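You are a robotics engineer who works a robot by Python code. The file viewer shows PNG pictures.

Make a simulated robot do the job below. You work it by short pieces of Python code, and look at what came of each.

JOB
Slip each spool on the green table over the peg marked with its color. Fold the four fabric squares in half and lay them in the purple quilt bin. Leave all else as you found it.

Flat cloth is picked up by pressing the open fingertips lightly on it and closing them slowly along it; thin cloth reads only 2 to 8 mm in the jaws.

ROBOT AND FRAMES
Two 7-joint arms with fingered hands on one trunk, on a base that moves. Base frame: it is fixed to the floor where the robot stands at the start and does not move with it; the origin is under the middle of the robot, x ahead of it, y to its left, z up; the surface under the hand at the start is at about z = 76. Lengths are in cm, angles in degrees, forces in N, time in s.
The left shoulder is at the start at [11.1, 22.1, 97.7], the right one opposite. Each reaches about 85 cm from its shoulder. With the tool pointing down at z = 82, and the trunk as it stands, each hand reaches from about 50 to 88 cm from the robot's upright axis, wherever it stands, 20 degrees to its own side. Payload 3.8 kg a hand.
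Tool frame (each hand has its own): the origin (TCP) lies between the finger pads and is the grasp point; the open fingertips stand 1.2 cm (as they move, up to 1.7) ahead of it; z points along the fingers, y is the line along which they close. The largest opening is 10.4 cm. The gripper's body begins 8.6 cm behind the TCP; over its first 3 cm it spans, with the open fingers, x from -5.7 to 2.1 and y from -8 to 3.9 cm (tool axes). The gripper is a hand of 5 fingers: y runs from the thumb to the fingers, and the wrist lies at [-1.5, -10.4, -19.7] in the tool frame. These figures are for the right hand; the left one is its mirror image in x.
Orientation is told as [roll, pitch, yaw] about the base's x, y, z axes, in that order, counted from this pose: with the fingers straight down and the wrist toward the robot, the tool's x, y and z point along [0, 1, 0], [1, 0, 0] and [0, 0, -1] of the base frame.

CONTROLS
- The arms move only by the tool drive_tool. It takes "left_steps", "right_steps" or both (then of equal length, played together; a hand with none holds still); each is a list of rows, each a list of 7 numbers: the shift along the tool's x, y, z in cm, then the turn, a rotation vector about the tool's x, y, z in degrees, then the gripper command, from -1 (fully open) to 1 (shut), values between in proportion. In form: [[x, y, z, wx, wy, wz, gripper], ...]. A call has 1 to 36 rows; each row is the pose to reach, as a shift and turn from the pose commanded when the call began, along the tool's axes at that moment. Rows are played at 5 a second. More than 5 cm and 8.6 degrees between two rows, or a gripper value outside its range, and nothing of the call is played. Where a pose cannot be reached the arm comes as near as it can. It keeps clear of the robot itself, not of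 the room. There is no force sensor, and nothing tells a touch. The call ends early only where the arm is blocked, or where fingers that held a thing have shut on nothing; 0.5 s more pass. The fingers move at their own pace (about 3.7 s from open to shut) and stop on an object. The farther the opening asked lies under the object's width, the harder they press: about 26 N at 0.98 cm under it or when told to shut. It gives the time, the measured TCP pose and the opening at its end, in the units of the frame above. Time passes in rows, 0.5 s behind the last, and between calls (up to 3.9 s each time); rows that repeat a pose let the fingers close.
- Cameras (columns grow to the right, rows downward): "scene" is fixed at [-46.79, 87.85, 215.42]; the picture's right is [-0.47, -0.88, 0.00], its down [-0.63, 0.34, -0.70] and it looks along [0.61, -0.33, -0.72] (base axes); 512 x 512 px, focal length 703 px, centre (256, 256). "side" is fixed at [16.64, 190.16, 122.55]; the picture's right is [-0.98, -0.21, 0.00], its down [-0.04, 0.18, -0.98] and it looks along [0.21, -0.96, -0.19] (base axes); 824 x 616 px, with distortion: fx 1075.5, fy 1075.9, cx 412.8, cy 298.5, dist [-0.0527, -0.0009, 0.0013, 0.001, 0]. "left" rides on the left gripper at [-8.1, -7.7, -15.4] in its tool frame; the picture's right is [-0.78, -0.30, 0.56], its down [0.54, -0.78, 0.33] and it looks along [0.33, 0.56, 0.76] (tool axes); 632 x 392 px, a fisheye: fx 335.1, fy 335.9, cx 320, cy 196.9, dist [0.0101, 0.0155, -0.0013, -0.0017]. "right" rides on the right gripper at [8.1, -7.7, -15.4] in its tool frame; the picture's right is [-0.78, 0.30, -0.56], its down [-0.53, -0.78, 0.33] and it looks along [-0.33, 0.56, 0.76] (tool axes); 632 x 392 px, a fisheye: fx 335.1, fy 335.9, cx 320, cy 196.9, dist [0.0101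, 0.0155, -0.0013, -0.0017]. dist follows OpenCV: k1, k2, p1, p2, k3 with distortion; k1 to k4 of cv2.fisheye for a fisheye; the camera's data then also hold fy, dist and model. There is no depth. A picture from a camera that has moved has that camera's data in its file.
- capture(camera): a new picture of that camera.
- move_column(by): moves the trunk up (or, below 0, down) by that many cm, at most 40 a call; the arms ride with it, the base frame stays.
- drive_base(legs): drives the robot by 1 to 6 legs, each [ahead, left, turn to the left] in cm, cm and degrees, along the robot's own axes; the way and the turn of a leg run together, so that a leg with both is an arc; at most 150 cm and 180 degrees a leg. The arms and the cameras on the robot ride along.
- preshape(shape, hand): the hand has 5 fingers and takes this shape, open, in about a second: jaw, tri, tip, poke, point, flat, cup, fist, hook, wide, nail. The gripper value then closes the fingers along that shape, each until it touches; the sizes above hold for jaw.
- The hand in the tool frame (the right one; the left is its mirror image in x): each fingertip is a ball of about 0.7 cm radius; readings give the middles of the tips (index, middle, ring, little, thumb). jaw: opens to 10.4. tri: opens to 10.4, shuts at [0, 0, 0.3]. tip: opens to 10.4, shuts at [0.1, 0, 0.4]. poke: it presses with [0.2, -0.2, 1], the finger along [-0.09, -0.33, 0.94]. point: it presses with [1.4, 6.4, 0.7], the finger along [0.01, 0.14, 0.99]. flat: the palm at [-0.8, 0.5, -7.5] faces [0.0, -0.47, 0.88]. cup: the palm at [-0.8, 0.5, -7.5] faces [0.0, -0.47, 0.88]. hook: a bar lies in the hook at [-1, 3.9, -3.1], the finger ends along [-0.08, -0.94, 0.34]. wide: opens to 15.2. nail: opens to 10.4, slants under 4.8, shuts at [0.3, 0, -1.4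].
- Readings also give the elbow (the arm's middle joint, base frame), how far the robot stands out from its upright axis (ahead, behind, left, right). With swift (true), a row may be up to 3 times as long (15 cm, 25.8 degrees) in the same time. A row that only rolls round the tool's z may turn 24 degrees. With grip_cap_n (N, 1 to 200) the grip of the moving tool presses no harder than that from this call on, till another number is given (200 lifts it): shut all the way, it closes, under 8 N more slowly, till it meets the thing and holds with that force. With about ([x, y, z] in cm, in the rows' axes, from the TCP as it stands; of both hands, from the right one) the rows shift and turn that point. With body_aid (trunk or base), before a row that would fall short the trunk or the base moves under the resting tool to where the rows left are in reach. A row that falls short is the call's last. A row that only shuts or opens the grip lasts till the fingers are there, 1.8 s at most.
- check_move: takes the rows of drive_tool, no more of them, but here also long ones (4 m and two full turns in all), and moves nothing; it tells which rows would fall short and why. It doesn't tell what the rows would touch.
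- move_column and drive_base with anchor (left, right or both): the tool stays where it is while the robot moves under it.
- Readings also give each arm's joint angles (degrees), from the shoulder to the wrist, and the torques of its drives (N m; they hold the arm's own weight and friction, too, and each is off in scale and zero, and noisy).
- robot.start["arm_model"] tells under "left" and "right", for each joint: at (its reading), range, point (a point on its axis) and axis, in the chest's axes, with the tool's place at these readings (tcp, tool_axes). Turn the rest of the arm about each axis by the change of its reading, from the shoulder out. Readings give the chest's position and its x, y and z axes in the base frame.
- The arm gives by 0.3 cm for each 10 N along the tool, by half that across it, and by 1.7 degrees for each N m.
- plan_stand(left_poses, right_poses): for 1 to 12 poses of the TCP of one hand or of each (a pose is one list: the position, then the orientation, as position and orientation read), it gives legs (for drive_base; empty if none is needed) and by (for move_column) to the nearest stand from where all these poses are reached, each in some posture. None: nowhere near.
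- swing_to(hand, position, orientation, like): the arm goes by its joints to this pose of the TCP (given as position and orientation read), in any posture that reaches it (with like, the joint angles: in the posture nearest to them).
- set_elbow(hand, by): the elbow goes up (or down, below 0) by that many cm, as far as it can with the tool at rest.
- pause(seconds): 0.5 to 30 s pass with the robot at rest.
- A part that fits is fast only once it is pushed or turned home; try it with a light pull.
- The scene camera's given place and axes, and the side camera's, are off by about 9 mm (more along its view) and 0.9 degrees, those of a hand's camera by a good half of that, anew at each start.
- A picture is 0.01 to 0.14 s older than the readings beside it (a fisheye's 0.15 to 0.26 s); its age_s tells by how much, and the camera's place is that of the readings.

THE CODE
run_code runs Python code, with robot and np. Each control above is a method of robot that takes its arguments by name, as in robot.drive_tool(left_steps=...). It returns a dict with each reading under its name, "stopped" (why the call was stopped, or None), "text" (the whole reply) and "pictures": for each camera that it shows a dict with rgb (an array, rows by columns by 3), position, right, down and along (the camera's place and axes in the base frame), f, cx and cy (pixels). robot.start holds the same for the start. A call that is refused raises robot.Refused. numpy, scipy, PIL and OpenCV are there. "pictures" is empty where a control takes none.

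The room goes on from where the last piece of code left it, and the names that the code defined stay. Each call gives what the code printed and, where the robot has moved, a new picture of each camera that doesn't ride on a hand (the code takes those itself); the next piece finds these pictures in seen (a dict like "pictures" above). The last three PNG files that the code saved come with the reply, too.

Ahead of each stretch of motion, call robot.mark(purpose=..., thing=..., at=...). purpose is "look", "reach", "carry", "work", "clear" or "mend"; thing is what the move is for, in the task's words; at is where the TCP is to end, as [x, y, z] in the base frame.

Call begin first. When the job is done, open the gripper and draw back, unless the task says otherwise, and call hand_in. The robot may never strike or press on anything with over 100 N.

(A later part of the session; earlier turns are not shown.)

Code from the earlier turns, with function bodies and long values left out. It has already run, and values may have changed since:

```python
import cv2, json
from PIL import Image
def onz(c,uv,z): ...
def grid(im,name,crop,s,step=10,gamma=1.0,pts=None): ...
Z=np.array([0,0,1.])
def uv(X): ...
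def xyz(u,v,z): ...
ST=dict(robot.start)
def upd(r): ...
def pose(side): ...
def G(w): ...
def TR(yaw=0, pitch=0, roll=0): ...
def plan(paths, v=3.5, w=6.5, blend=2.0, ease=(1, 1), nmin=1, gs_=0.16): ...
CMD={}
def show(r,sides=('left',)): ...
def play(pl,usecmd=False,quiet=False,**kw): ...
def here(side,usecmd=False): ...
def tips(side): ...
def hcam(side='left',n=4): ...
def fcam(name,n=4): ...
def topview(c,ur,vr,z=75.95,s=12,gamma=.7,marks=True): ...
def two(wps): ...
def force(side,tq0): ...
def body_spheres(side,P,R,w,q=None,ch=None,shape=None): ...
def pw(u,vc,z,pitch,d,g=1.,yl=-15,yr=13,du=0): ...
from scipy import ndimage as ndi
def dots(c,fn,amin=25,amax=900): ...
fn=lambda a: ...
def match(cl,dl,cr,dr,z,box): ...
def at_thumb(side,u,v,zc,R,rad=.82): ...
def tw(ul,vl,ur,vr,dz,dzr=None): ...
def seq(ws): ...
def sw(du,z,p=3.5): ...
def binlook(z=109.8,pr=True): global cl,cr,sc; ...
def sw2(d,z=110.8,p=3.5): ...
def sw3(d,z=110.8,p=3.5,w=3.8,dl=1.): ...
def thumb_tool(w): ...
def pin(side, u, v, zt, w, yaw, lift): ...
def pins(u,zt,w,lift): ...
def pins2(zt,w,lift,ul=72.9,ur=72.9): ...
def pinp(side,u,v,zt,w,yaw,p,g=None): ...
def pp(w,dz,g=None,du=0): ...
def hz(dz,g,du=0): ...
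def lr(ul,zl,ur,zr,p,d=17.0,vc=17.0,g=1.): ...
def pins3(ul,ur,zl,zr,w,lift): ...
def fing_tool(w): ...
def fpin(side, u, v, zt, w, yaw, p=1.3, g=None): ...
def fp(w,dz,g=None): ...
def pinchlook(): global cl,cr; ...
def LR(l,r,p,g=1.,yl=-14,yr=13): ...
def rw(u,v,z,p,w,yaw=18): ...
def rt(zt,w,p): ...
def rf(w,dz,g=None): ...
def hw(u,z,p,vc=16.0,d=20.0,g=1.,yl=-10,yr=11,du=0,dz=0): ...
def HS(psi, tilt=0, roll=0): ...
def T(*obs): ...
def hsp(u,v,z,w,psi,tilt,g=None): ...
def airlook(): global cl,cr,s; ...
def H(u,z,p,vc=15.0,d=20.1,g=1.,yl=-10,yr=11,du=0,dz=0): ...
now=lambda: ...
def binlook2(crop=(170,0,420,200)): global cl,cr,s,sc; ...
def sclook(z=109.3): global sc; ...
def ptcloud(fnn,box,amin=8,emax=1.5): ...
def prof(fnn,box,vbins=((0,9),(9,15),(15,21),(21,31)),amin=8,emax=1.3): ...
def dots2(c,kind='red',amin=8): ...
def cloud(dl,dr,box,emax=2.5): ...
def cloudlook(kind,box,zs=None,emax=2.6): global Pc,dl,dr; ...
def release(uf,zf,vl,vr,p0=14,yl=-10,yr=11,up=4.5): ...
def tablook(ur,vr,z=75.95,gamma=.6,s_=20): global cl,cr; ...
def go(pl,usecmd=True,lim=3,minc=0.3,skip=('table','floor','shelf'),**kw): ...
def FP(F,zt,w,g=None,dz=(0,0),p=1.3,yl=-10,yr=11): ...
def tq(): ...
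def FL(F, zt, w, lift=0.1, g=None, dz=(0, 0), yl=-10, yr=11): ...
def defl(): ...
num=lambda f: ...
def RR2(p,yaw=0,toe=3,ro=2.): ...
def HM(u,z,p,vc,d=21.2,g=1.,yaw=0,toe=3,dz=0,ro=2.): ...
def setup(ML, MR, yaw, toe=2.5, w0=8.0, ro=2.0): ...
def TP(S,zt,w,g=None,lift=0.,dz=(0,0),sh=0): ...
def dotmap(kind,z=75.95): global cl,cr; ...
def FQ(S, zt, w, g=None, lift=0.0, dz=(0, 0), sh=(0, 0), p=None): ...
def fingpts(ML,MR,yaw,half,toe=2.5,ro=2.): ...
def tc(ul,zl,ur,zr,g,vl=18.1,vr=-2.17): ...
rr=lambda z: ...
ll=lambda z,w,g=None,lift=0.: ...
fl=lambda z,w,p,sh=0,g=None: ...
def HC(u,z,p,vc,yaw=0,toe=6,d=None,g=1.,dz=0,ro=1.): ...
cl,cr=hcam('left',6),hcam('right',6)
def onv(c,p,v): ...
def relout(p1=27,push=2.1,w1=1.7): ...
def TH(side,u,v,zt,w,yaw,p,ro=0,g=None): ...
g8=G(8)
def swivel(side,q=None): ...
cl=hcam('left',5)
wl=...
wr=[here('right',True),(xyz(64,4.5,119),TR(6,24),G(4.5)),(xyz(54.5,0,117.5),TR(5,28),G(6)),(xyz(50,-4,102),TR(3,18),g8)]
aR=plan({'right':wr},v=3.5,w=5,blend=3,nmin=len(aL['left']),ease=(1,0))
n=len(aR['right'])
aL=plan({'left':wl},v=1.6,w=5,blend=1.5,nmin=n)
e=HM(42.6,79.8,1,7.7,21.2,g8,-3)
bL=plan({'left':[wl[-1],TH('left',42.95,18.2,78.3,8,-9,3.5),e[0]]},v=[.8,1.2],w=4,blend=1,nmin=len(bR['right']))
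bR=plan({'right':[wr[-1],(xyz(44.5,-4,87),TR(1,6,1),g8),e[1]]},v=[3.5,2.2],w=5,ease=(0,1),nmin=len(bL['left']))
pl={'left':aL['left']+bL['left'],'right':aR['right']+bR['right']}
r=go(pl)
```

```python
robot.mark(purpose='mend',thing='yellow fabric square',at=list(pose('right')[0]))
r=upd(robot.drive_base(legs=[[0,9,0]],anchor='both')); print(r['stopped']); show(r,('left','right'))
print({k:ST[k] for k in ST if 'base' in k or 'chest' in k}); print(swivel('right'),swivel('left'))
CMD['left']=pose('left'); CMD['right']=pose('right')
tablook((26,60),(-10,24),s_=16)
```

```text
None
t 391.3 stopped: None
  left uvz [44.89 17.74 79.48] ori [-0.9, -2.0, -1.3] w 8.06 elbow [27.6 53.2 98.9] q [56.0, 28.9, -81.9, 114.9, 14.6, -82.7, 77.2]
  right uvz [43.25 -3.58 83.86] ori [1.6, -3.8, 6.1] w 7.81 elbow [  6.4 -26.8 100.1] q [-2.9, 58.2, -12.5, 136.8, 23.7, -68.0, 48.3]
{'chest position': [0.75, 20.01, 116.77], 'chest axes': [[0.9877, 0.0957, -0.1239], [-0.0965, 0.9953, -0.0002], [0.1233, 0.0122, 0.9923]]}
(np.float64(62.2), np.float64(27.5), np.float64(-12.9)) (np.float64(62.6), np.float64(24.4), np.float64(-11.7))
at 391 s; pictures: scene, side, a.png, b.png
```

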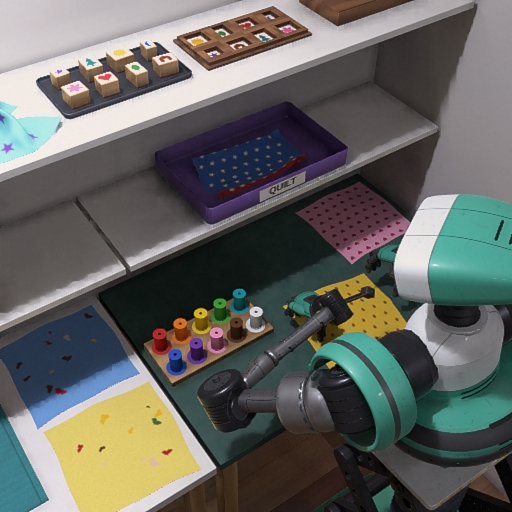

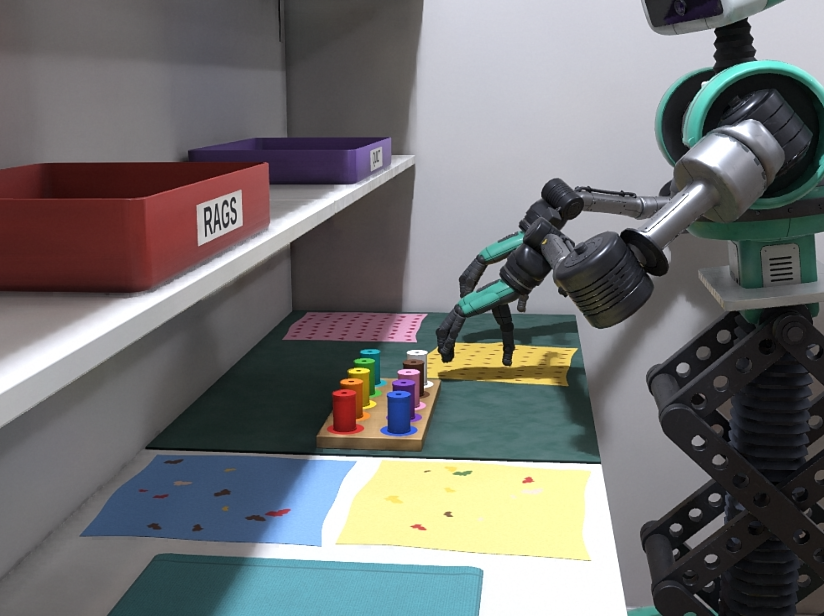

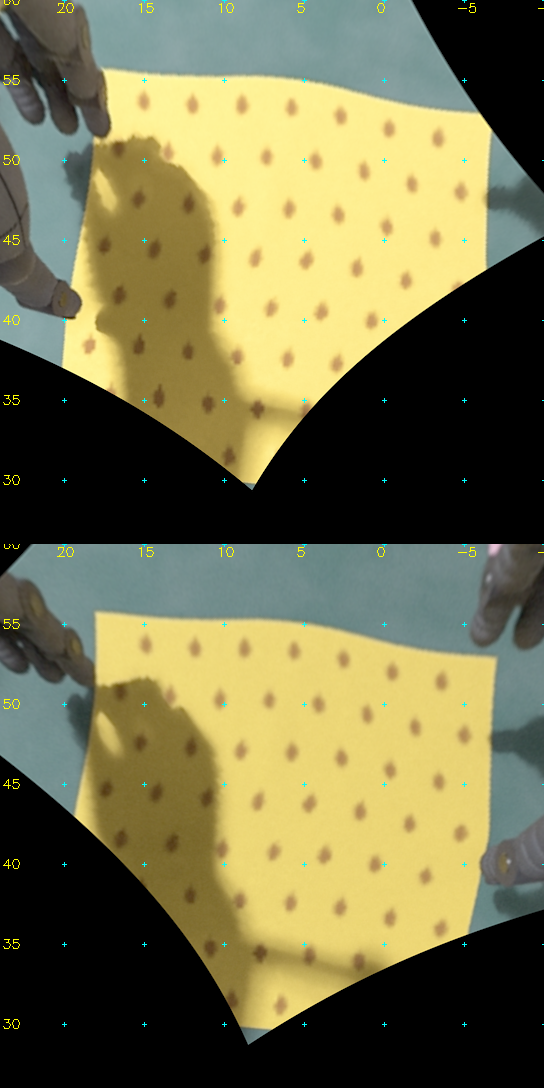

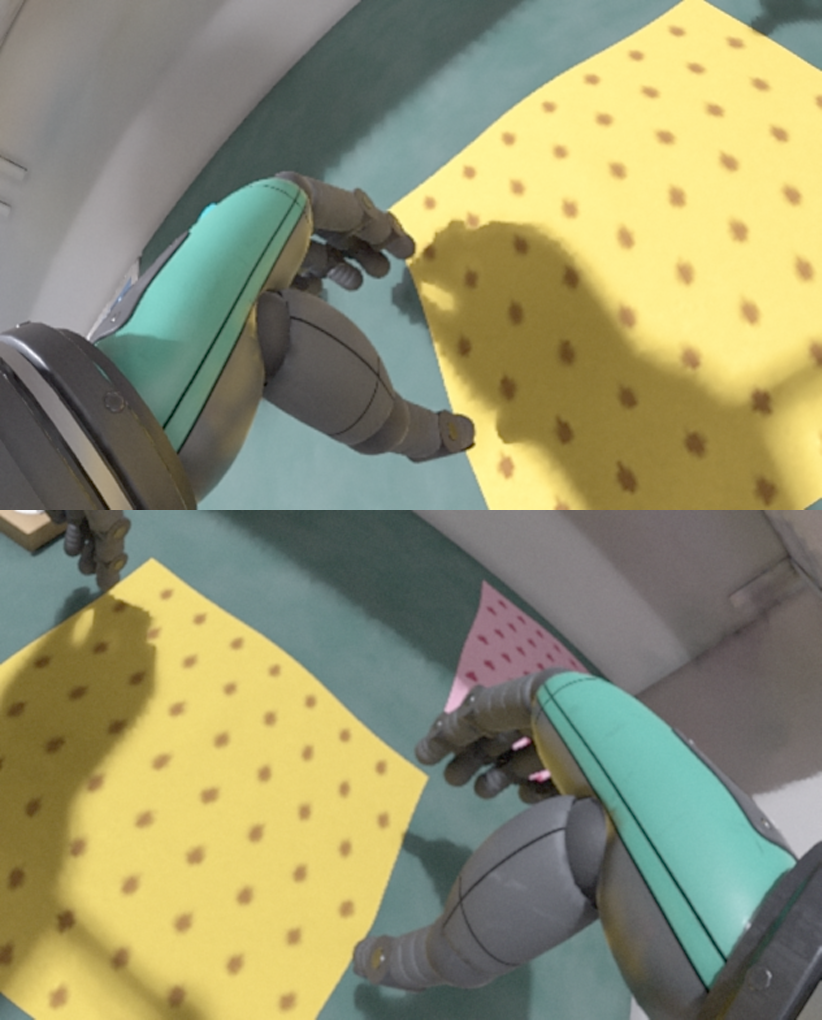

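```python
r=upd(robot.set_elbow(hand='right',by=-8)); print(swivel('right'),uv(ST['right_elbow']).round(1),ST['right_joint angles'])
CMD['left']=pose('left'); CMD['right']=pose('right')
def dots3(c,kind):
    a=cv2.GaussianBlur(np.asarray(c['rgb'],np.float32),(0,0),.8)
    f=-np.log(a[...,1]+5)
    th=f-cv2.morphologyEx(f,cv2.MORPH_OPEN,cv2.getStructuringElement(cv2.MORPH_ELLIPSE,(23,23)))
    lab,n=ndi.label(th>.25); out=[]
    for i,sl in enumerate(ndi.find_objects(lab)):
        mm=lab[sl]==i+1
        if 10<=mm.sum()<=500:
            col=a[sl][mm].mean(0)
            if col[0]>1.25*col[1]: y,x=ndi.center_of_mass(mm); out.append((x+sl[1].start,y+sl[0].start))
    return np.array(out)
def tabdots(kind,pr=True,vl=(12,22),vr=(-8,2)):
    global cl,cr
    cl,cr=hcam('left',5),hcam('right',5); out={}
    for s_,c,vv in (('left',cl,vl),('right',cr,vr)):
        A=uv(onz(c,dots3(c,kind),75.95))[:,:2]; A=A[np.argsort(A[:,0])]; out[s_]=A
        if pr: print(s_,' '.join('(%.2f %.1f)'%tuple(a) for a in A if vv[0]<a[1]<vv[1] and 26<a[0]<86))
    return out
D0=tabdots('yellow')
```

```text
(np.float64(37.3), np.float64(27.4), np.float64(-4.9)) [  3.3 -18.7  92.2] [-7.4, 34.3, -2.6, 136.6, 18.6, -75.9, 26.7]
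left (35.15 14.0) (35.52 17.0) (37.96 12.2) (38.32 15.3) (38.33 18.4) (39.39 17.8) (41.06 20.3) (41.20 13.3) (41.46 16.5) (44.31 14.3) (44.58 17.4) (47.12 12.2) (47.44 15.3) (50.51 13.4) (50.55 16.6) (51.17 14.4) (53.57 15.0)
right (33.78 1.5) (35.91 -3.6) (36.56 -0.4) (39.17 -2.6) (39.92 0.5) (41.87 -4.8) (42.43 -1.6) (43.21 1.4) (45.08 -3.5) (45.79 -0.4) (47.97 -5.0) (48.44 -2.0) (49.24 1.0) (51.31 -3.6) (51.88 -0.6)
at 392 s; pictures: scene, side
```

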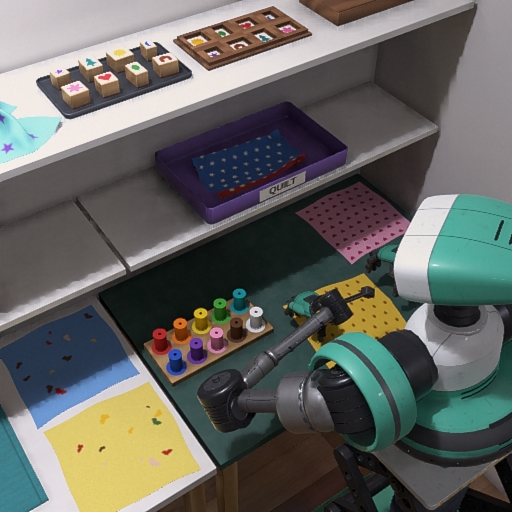

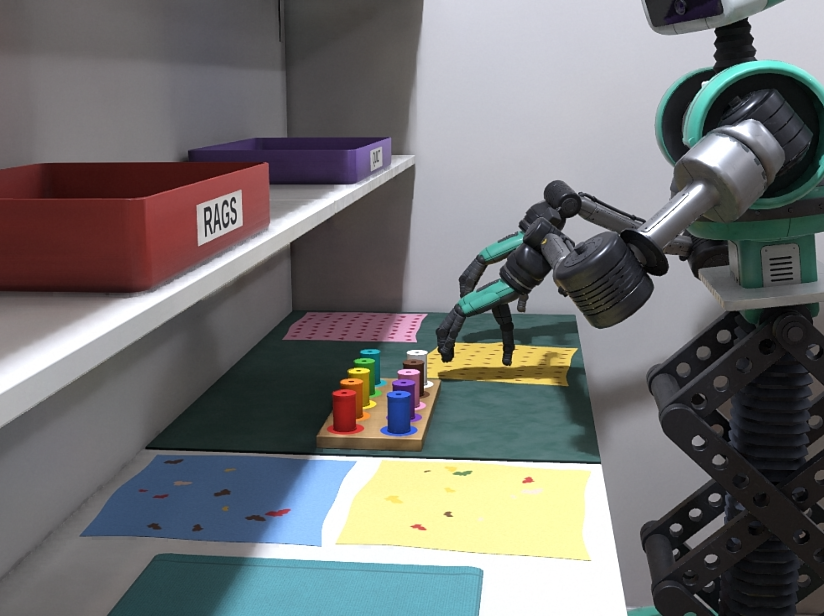

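```python
def dfl(): return np.array([ST[s_+'_position'][2]-CMD[s_][0][2] for s_ in ('left','right')])
ML,MR,YW_=(43.0,17.0),(40.45,-3.9),-6.9
S2=fingpts(ML,MR,YW_,(4.75,4.75))
robot.mark(purpose='reach',thing='yellow fabric square',at=list(xyz(41.7,6.5,77)))
pl=plan(two([now(),FQ(S2,78.6,8,lift=.05),FQ(S2,77.1,8,lift=.05)]),v=[1.6,.8],w=4,blend=.8)
r=go(pl)
if r:
    o=dfl(); r=play(seq([FQ(S2,76.7,8,lift=.05),FQ(S2,76.42,8,lift=.05)]),usecmd=True,quiet=True); d=dfl()-o; print('offset',o.round(2),'defl',d.round(2)); defl()
    DZ=tuple(np.clip(d-.22,-.2,.25)); print(DZ,uv(ST['right_elbow']).round(1))
    D0=tabdots('yellow')
```

```text
7 rows; ik err 0.0 {'l:table': (0.6, 6), 'r:table': (0.6, 6), 'arms': (1.8, 6)}
   left q min [ 54.  29. -84. 115.  13. -83.  77.] max [ 56.  29. -82. 116.  15. -80.  78.] elbow end [27. 53. 98.]
   right q min [-16.  31.  -4. 133.  11. -75.  27.] max [ -9.  34.  -3. 137.  18. -69.  30.] elbow end [ -1. -17.  92.]
t 394.4 stopped: None
  left uvz [43.01 16.93 77.44] ori [-1.9, -1.0, -3.6] w 8.06 elbow [26.8 53.2 97.9] q [53.5, 28.8, -83.4, 114.8, 12.9, -80.1, 77.3]
  right uvz [40.53 -4.   77.47] ori [2.0, -1.0, 1.7] w 7.81 elbow [ -0.7 -17.3  92.2] q [-16.1, 31.4, -4.2, 133.3, 10.8, -68.7, 30.2]
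offset [-0.01  0.02] defl [0.2  0.19]
left defl 0.19 w 8.05 [[47.58, 15.51, 76.66], [47.77, 17.25, 76.51], [38.5, 17.8, 76.55]]
right defl 0.21 w 7.8 [[45.27, -3.65, 76.72], [45.11, -5.38, 76.68], [35.79, -3.51, 76.64]]
(np.float64(-0.02000000000001137), np.float64(-0.030000000000002275)) [ -0.7 -17.2  92.1]
left (31.93 12.7) (35.13 14.0) (35.21 16.9) (37.78 17.9) (37.96 12.2) (38.33 15.3) (38.80 18.4) (41.20 13.3) (41.47 16.5) (44.31 14.3) (44.52 17.4) (46.79 12.3) (47.32 12.0) (47.39 15.2) (49.22 14.4) (50.33 13.4) (53.51 14.9)
right (33.26 -1.5) (33.95 1.6) (36.63 -0.4) (39.24 -2.6) (39.98 0.5) (41.95 -4.8) (42.49 -1.6) (43.26 1.5) (45.82 -0.4) (48.47 -1.9) (49.26 1.1) (51.27 -3.6) (51.86 -0.5) (58.65 -8.0) (64.84 -7.9) (70.74 -8.0) (76.54 -7.9)
at 395 s; pictures: scene, side
```

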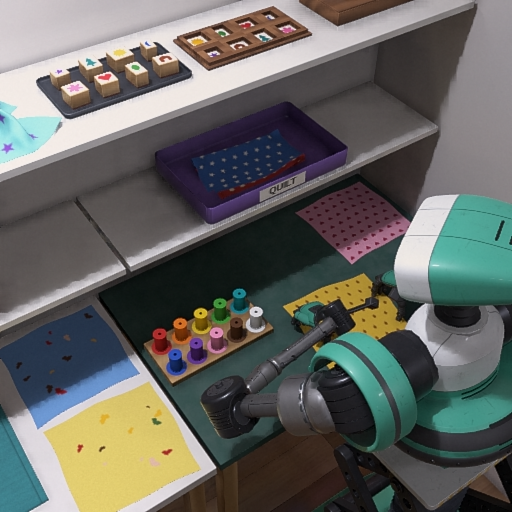

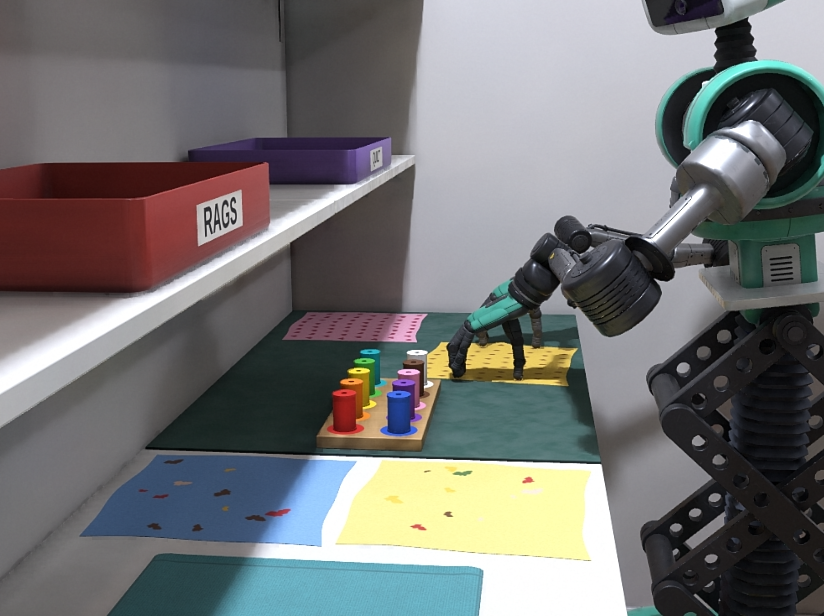

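```python
robot.mark(purpose='work',thing='yellow fabric square',at=list(xyz(45.6,6,77)))
def gl(kind,ur,vr,crop):
    tablook(ur,vr,s_=18); s=fcam('side',6); grid(s['rgb'],'c.png',crop,9,gamma=1.2 if kind=='yellow' else .7,step=10)
    return tabdots(kind)
r=play(seq([FQ(S2,76.42,w,lift=.08,dz=DZ) for w in (7.6,7.2,6.8,6.4,6.0,5.6,5.2,4.8)]),usecmd=True); defl()
D1=gl('yellow',(26,58),(-10,24),(420,320,580,395))
```

```text
t 397.3 stopped: None
  left uvz [44.7  16.69 77.01] ori [-2.0, -1.7, -3.6] w 4.59 elbow [27.1 52.8 97.9] q [53.7, 27.9, -82.7, 111.4, 12.9, -77.6, 76.2]
  right uvz [41.9  -4.   77.02] ori [2.0, -0.9, 1.6] w 5.12 elbow [  0.7 -17.1  91.6] q [-12.8, 30.9, -5.5, 130.2, 11.1, -68.9, 29.7]
left defl 0.24 w 4.59 [[47.62, 15.58, 76.76], [48.06, 17.22, 76.64], [41.96, 17.08, 76.62]]
right defl 0.26 w 5.12 [[44.65, -3.63, 76.64], [45.03, -5.32, 76.62], [38.13, -3.77, 76.71]]
left (35.05 12.6) (35.71 15.7) (38.40 13.5) (38.88 16.5) (41.39 17.1) (41.72 17.7) (41.76 14.5) (43.87 13.1) (44.44 16.7) (44.86 14.0) (47.13 12.1) (47.35 15.2) (50.18 14.1) (50.35 13.4) (53.49 15.0)
right (33.29 0.4) (35.75 -1.6) (36.21 1.4) (38.68 -0.9) (39.55 -2.5) (40.13 0.6) (41.87 -4.7) (42.54 -1.6) (43.31 1.5) (45.19 -3.2) (45.83 -0.4) (48.44 -1.9) (49.24 1.1) (51.28 -3.5) (51.85 -0.4) (58.67 -8.0) (64.90 -7.9) (70.86 -7.9)
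at 397 s; pictures: scene, side, a.png, b.png, c.png
```

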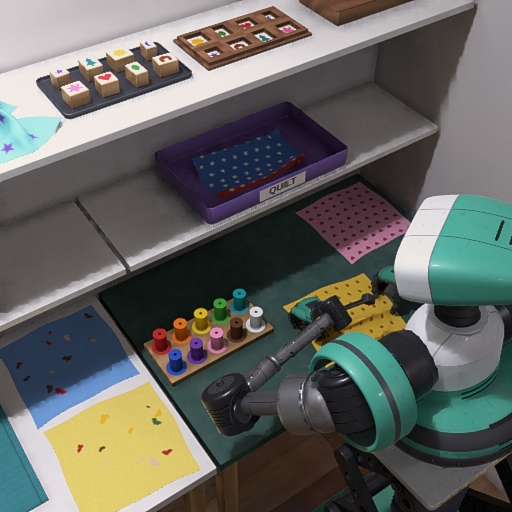

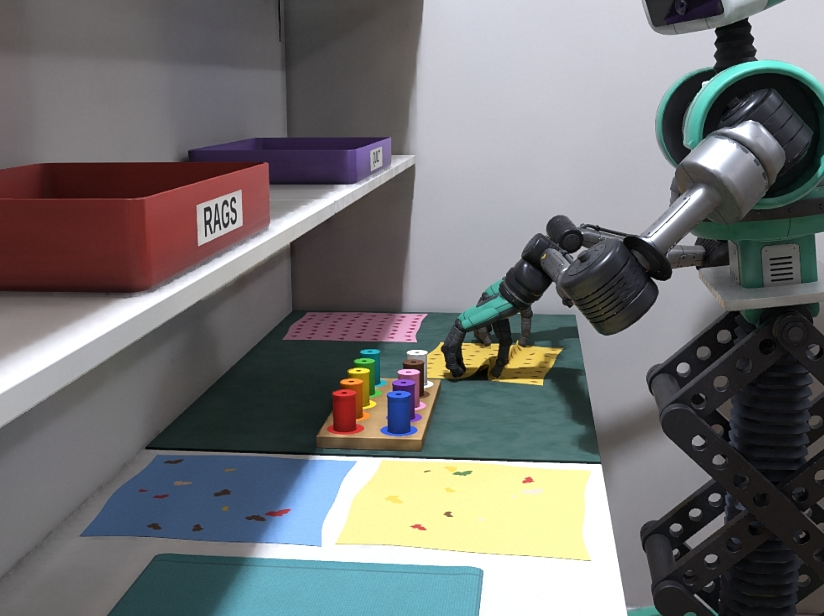

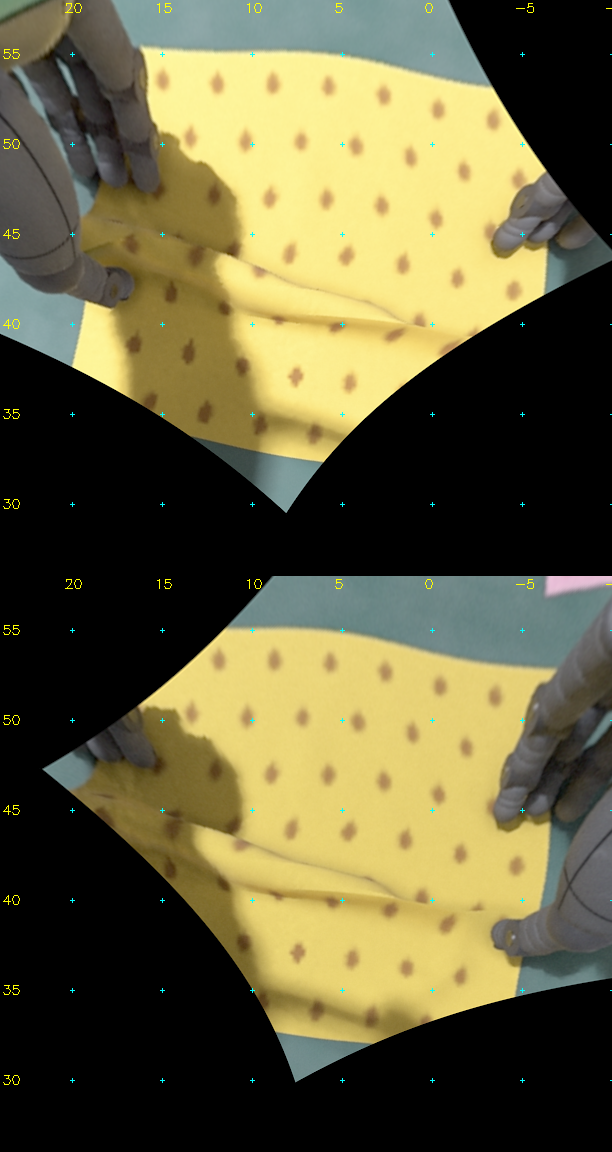

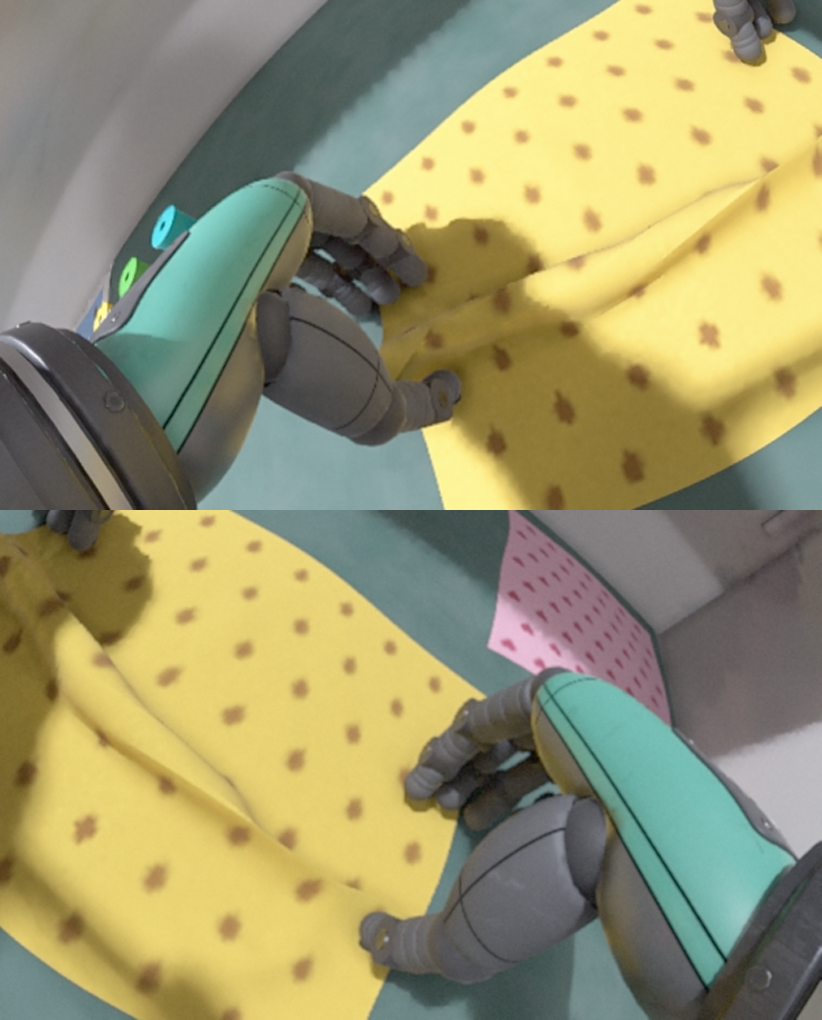

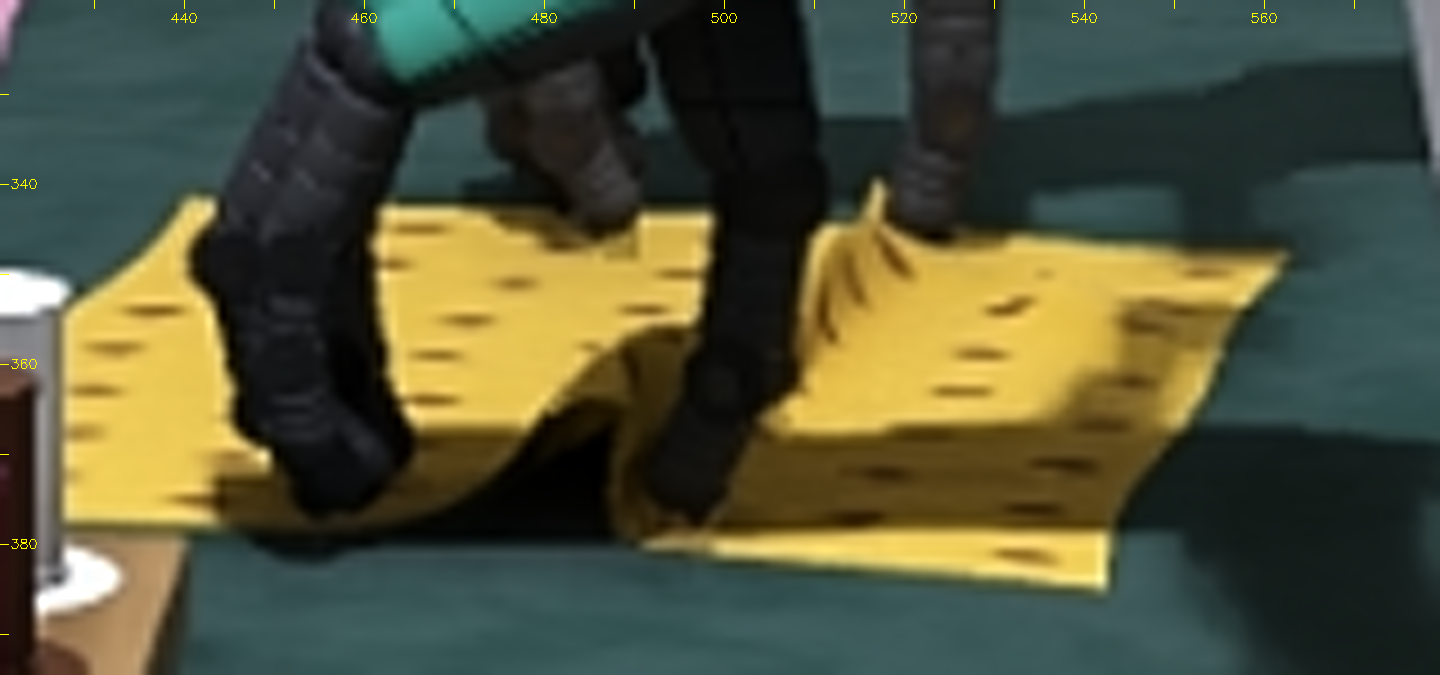

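```python
r=play(seq([FQ(S2,76.42,w,lift=.08,dz=DZ,sh=(0,.2)) for w in (4.4,4.0,3.6,3.2,2.8,2.45)]),usecmd=True); defl()
D1=gl('yellow',(26,58),(-10,24),(420,320,580,395))
```

```text
t 399.0 stopped: None
  left uvz [45.75 16.5  76.81] ori [-2.3, -2.5, -3.6] w 2.04 elbow [27.3 52.5 98.2] q [54.7, 27.5, -83.4, 109.6, 12.8, -75.8, 76.7]
  right uvz [43.33 -4.13 77.03] ori [2.1, -1.8, 1.6] w 4.49 elbow [  1.7 -16.9  91.3] q [-10.3, 30.6, -6.1, 128.0, 11.3, -68.0, 29.3]
left defl 0.05 w 2.04 [[47.05, 15.74, 76.58], [47.68, 17.26, 76.54], [44.75, 16.57, 76.65]]
right defl 0.28 w 4.49 [[45.32, -3.64, 76.74], [45.4, -5.29, 76.75], [38.98, -3.76, 76.55]]
left (37.19 12.5) (38.05 15.6) (38.56 18.6) (40.61 13.1) (41.32 16.1) (44.20 12.7) (45.72 12.6) (46.17 15.9) (47.09 12.1) (50.34 13.4) (53.48 14.9)
right (34.65 0.5) (36.89 -1.7) (37.55 1.3) (39.82 -1.2) (42.63 -5.1) (43.10 -1.7) (43.48 1.4) (45.99 -0.4) (48.61 -1.9) (49.39 1.0) (51.43 -3.6) (52.01 -0.5) (65.10 -8.0)
at 399 s; pictures: scene, side, a.png, b.png, c.png
```

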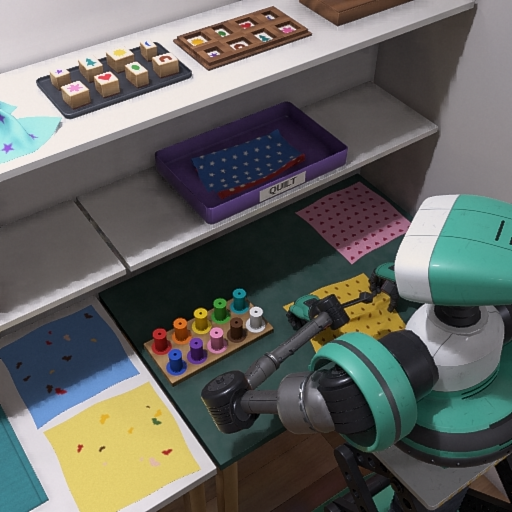

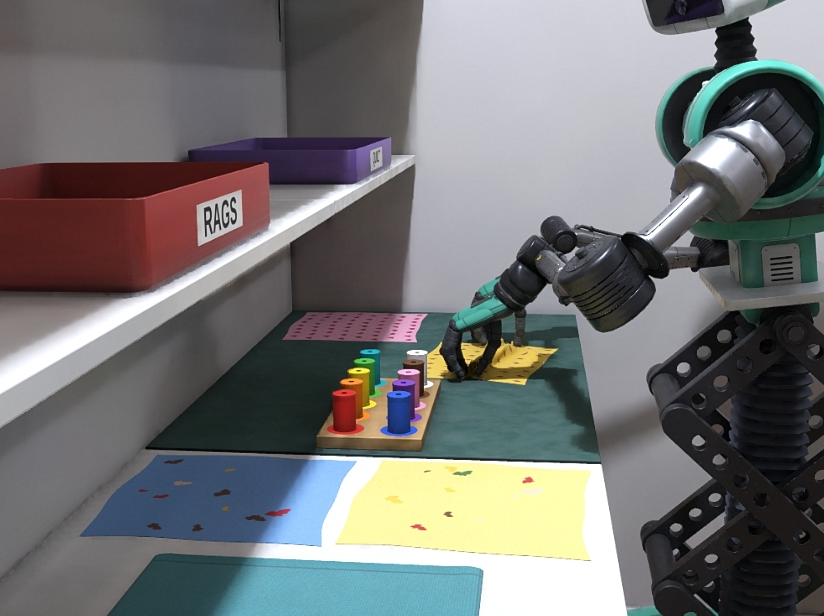

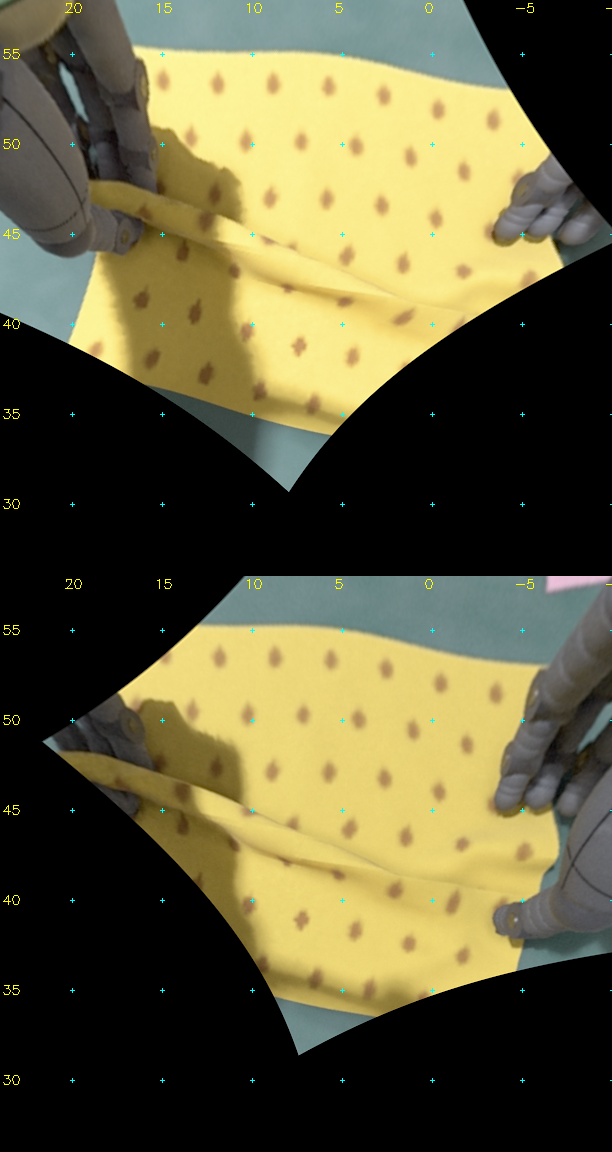

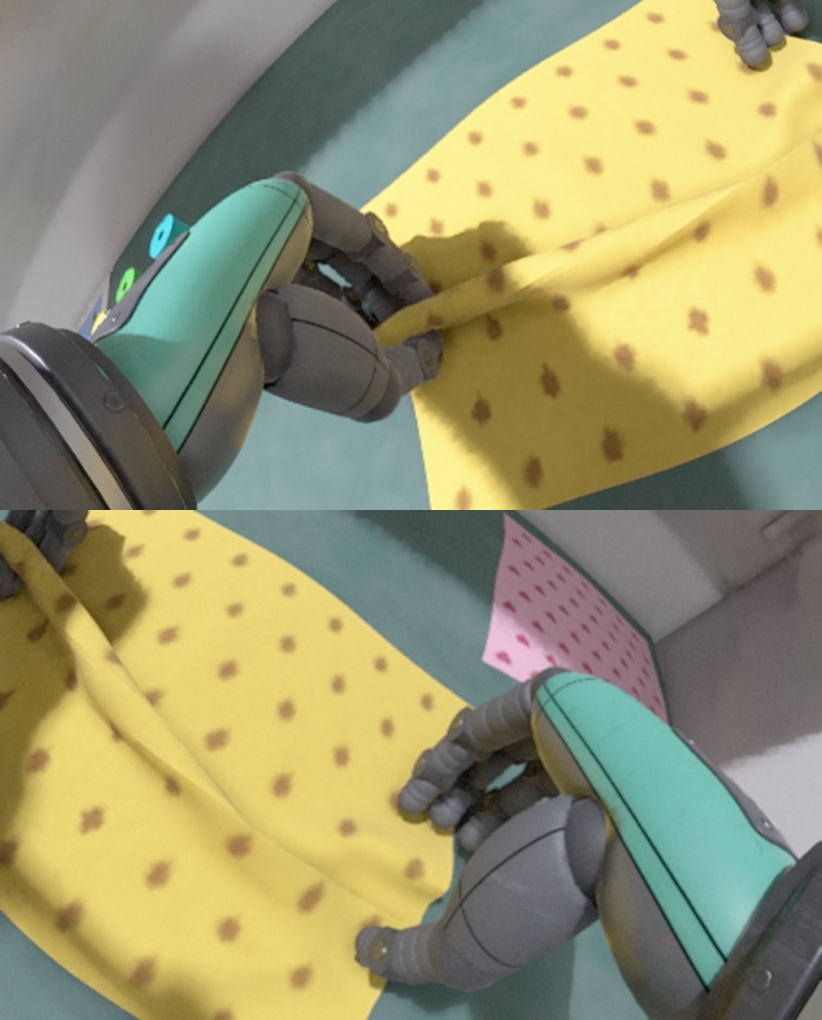

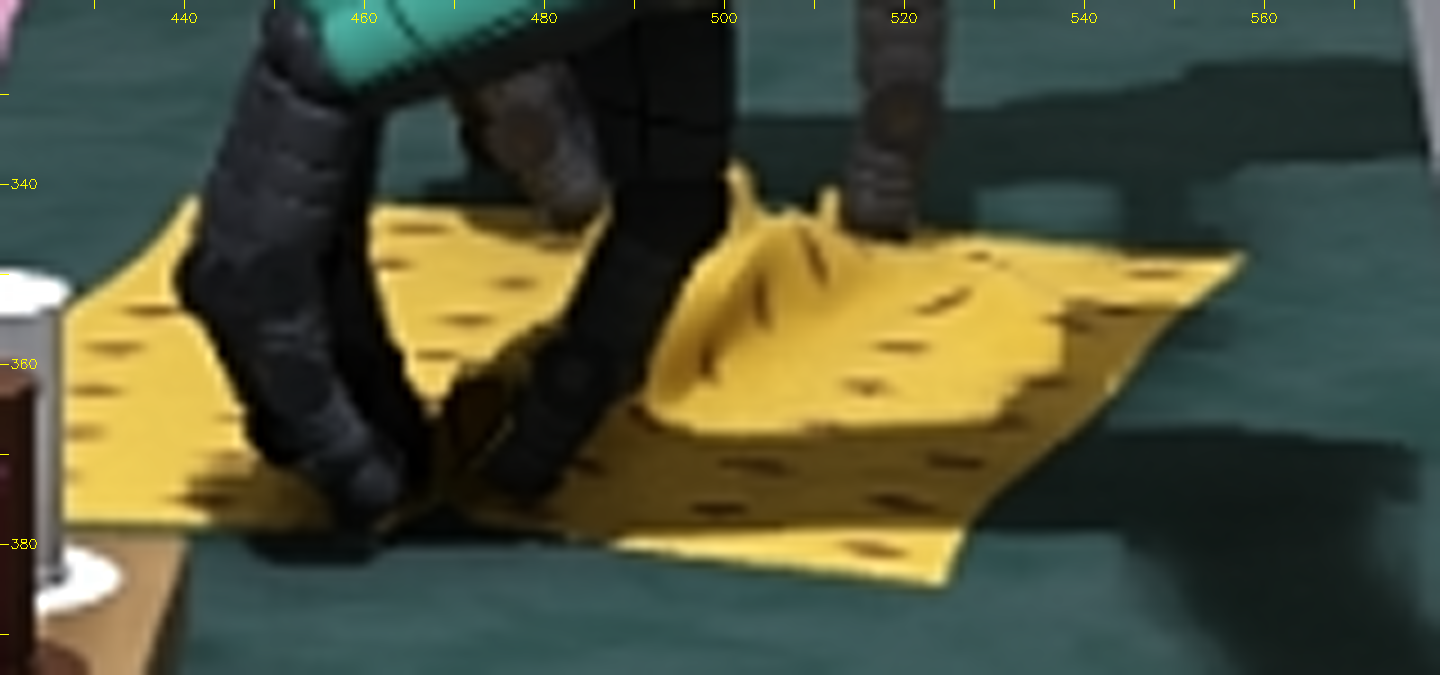

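```python
r=play({'right':[FQ(S2,76.42,2.45,lift=.06,dz=(0,z),sh=(0,.15))[1] for z in (.06,.12,.14)]},usecmd=True); defl()
D1=gl('yellow',(26,58),(-10,24),(420,320,580,395))
grid(cr['rgb'],'a.png',(200,190,400,392),5,gamma=1.6,step=10)
```

```text
t 400.1 stopped: None
  right uvz [43.4  -4.16 76.98] ori [2.1, -2.3, 1.6] w 1.08 elbow [  1.6 -16.9  91.3] q [-10.7, 30.5, -6.0, 128.1, 10.8, -67.3, 29.4]
left defl 0.17 w 1.83 [[47.43, 15.62, 76.64], [47.74, 17.28, 76.66], [44.58, 16.7, 76.69]]
right defl 0.07 w 1.08 [[43.74, -3.6, 76.68], [44.06, -5.27, 76.67], [41.66, -3.96, 76.74]]
left (38.11 14.9) (38.30 18.1) (40.86 12.8) (41.30 15.8) (44.05 16.6) (44.42 14.0) (44.52 17.2) (45.54 16.8) (46.28 15.9) (46.52 12.3) (50.29 13.2) (50.49 14.4) (53.45 14.7)
right (35.95 -3.4) (36.13 -0.3) (38.93 -2.1) (39.03 0.7) (41.63 -1.6) (41.79 1.8) (42.99 -2.6) (43.38 1.4) (43.48 -1.7) (44.95 -3.4) (45.79 -0.5) (47.86 -2.0) (48.82 1.0) (50.45 -3.7) (51.19 -0.7) (58.68 -8.0) (64.90 -7.9) (70.88 -8.0) (76.76 -8.0)
at 401 s; pictures: scene, side, b.png, c.png, a.png
```

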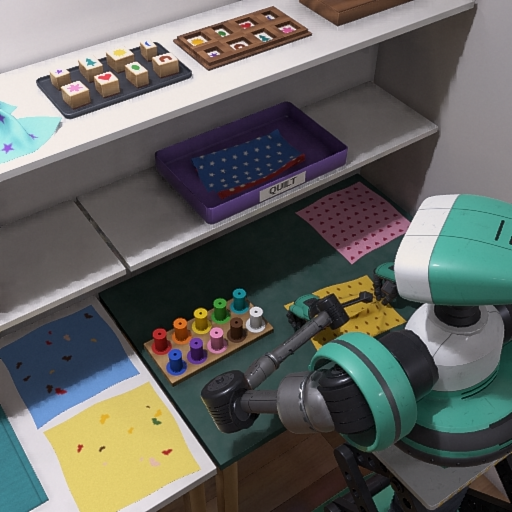

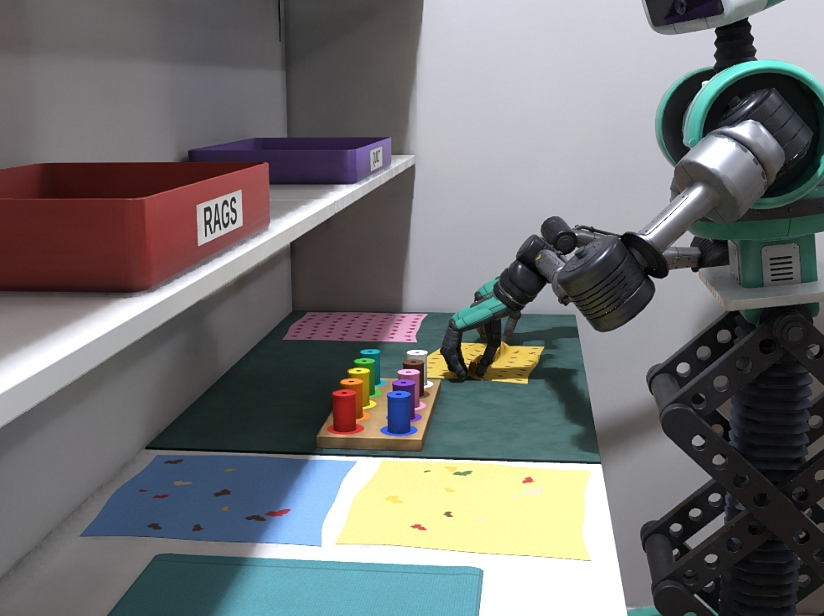

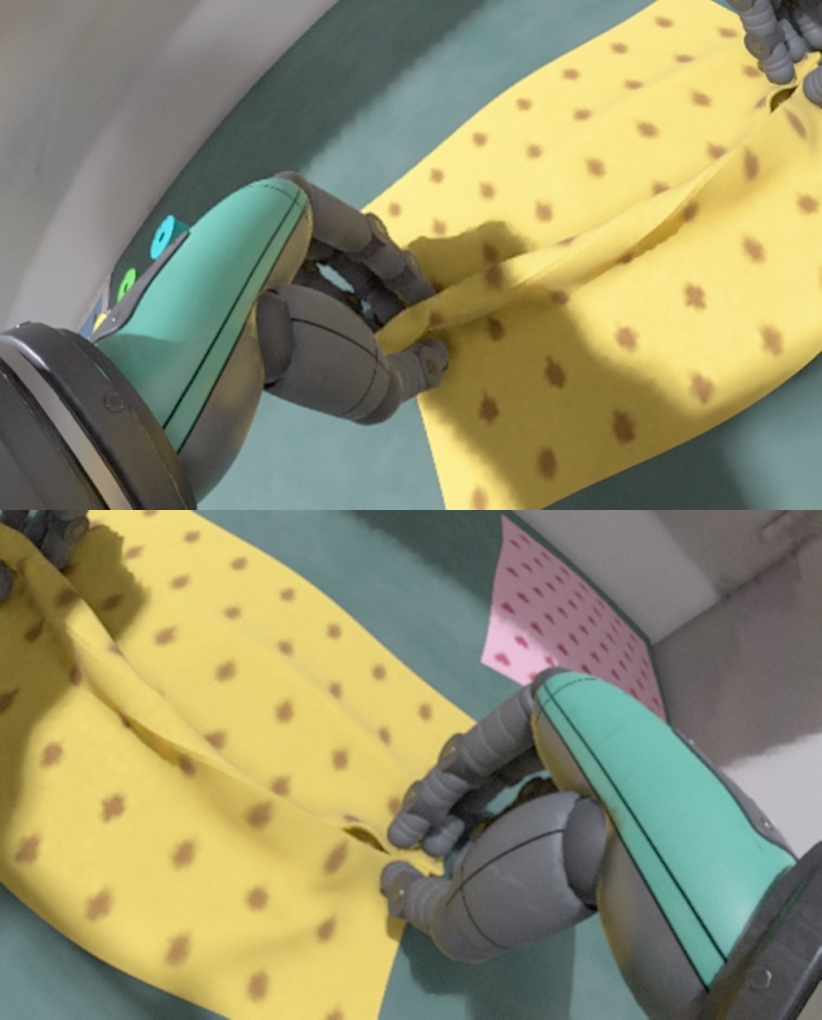

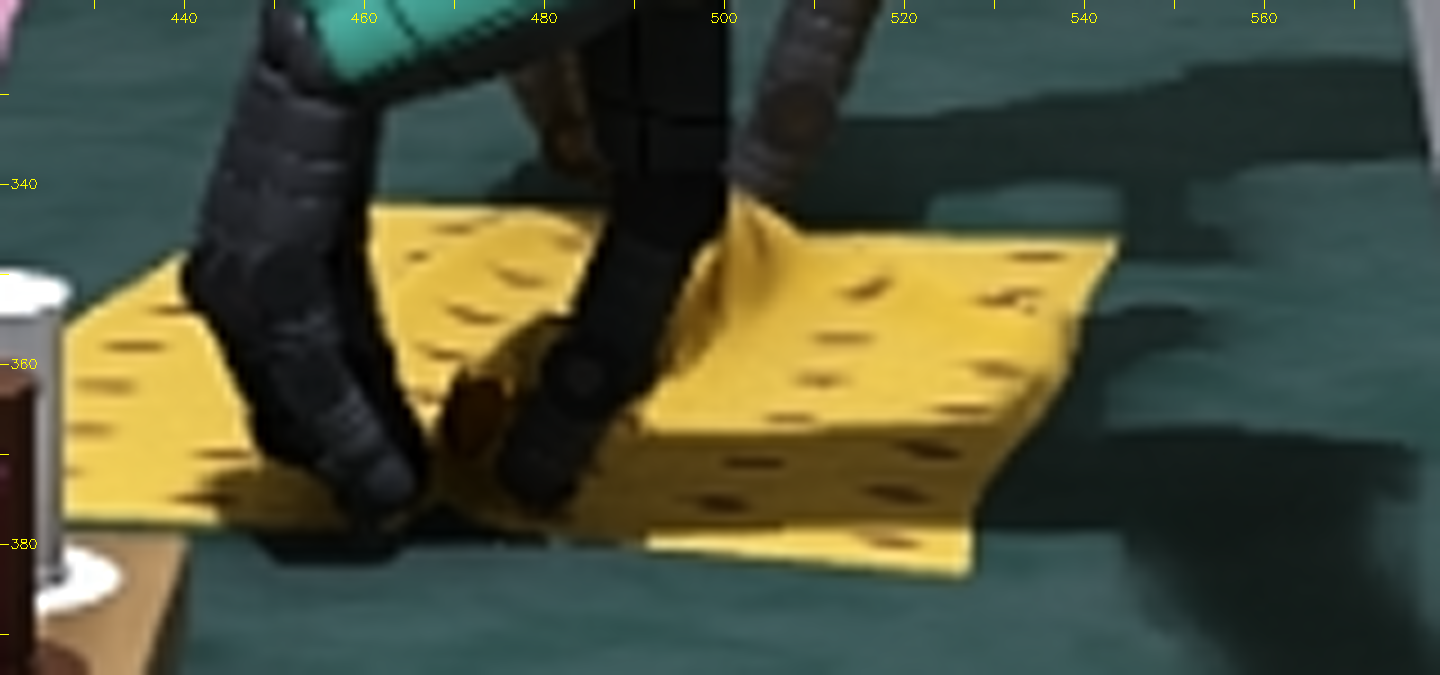

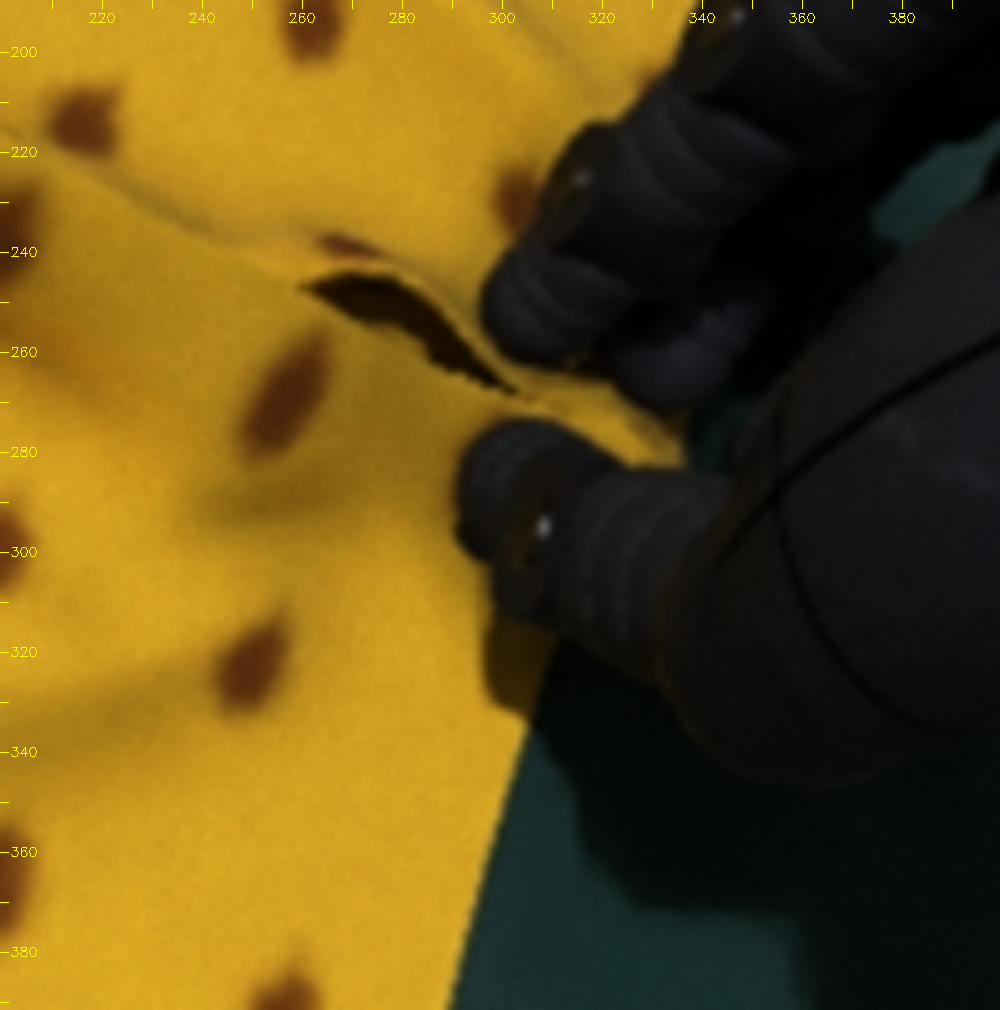

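```python
Rl,Rr=CMD['left'][1],CMD['right'][1]
lf=lambda z,w,g=None:FQ(S2,z,w,g,lift=.08,dz=(DZ[0],0),sh=(-.1,0))[0]
rt=lambda z,g:(xyz(43.25,-4.15,z),Rr,g)
rows=[(lf(76.45,1.7),rt(76.92,G(1.5))),(lf(76.48,1.25),rt(76.94,G(1.2))),(lf(76.56,.6,1.),rt(76.98,1.)),(lf(76.66,.1,1.),rt(77.05,1.)),(lf(76.75,.1,1.),rt(77.1,1.))]
r=go(seq(rows))
if r:
    defl(); P0=now()
    r=play(seq([tuple((p+d*Z,R,1.) for p,R,g in P0) for d in (.3,.8,1.5,2.4,3.2)]),usecmd=True); defl()
    D1=gl('yellow',(26,58),(-10,24),(420,310,580,395))
```

```text
5 rows; ik err 0.0 {'l:table': (-0.1, 0), 'r:table': (0.0, 0), 'arms': (1.6, 2)}
   left q min [ 55.  27. -83. 108.  13. -76.  76.] max [ 55.  27. -83. 109.  14. -75.  77.] elbow end [28. 52. 98.]
   right q min [-11.  31.  -6. 128.  11. -68.  29.] max [-11.  31.  -6. 128.  11. -67.  29.] elbow end [  1. -17.  91.]
t 402.1 stopped: None
  left uvz [46.83 16.35 77.  ] ori [-2.3, -2.4, -3.6] w 0.99 elbow [27.7 52.3 98.4] q [55.3, 26.8, -82.6, 107.9, 13.9, -75.0, 75.5]
  right uvz [43.23 -4.18 77.15] ori [2.1, -2.3, 1.6] w 0.0 elbow [  1.4 -16.9  91.4] q [-11.0, 30.6, -5.8, 128.6, 10.9, -67.6, 29.4]
left defl -0.04 w 0.99 [[47.84, 15.53, 76.74], [47.96, 17.28, 76.82], [46.6, 16.28, 77.02]]
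right defl 0.05 w 0.0 [[43.26, -3.51, 76.9], [43.46, -5.28, 76.75], [42.48, -4.06, 76.8]]
t 403.8 stopped: None
  left uvz [46.86 16.39 80.16] ori [-2.3, -2.4, -3.6] w 0.57 elbow [28.2 52.4 99.1] q [57.0, 27.2, -80.1, 111.4, 16.8, -78.9, 74.0]
  right uvz [43.27 -4.2  80.36] ori [2.1, -2.3, 1.6] w 0.0 elbow [  2.3 -17.3  91.5] q [-9.2, 31.5, -4.2, 132.6, 13.3, -73.2, 29.3]
left defl -0.08 w 0.57 [[47.78, 15.66, 79.85], [47.91, 17.34, 79.95], [46.63, 16.32, 80.18]]
right defl 0.06 w 0.0 [[43.33, -3.63, 79.94], [43.54, -5.12, 79.99], [42.53, -4.21, 80.08]]
left (39.85 12.2) (40.62 15.1) (40.88 18.4) (43.31 13.0) (43.96 16.1) (46.83 14.2) (47.69 17.5) (48.12 12.6) (49.77 16.5) (50.12 13.0) (53.39 14.2)
right (36.53 -3.1) (37.33 0.0) (40.02 -2.1) (40.55 0.8) (43.18 -4.8) (46.42 0.9) (46.92 -2.2) (47.68 0.8) (49.27 -4.1) (49.98 -1.0) (51.10 1.9)
at 404 s; pictures: scene, side, a.png, b.png, c.png
```

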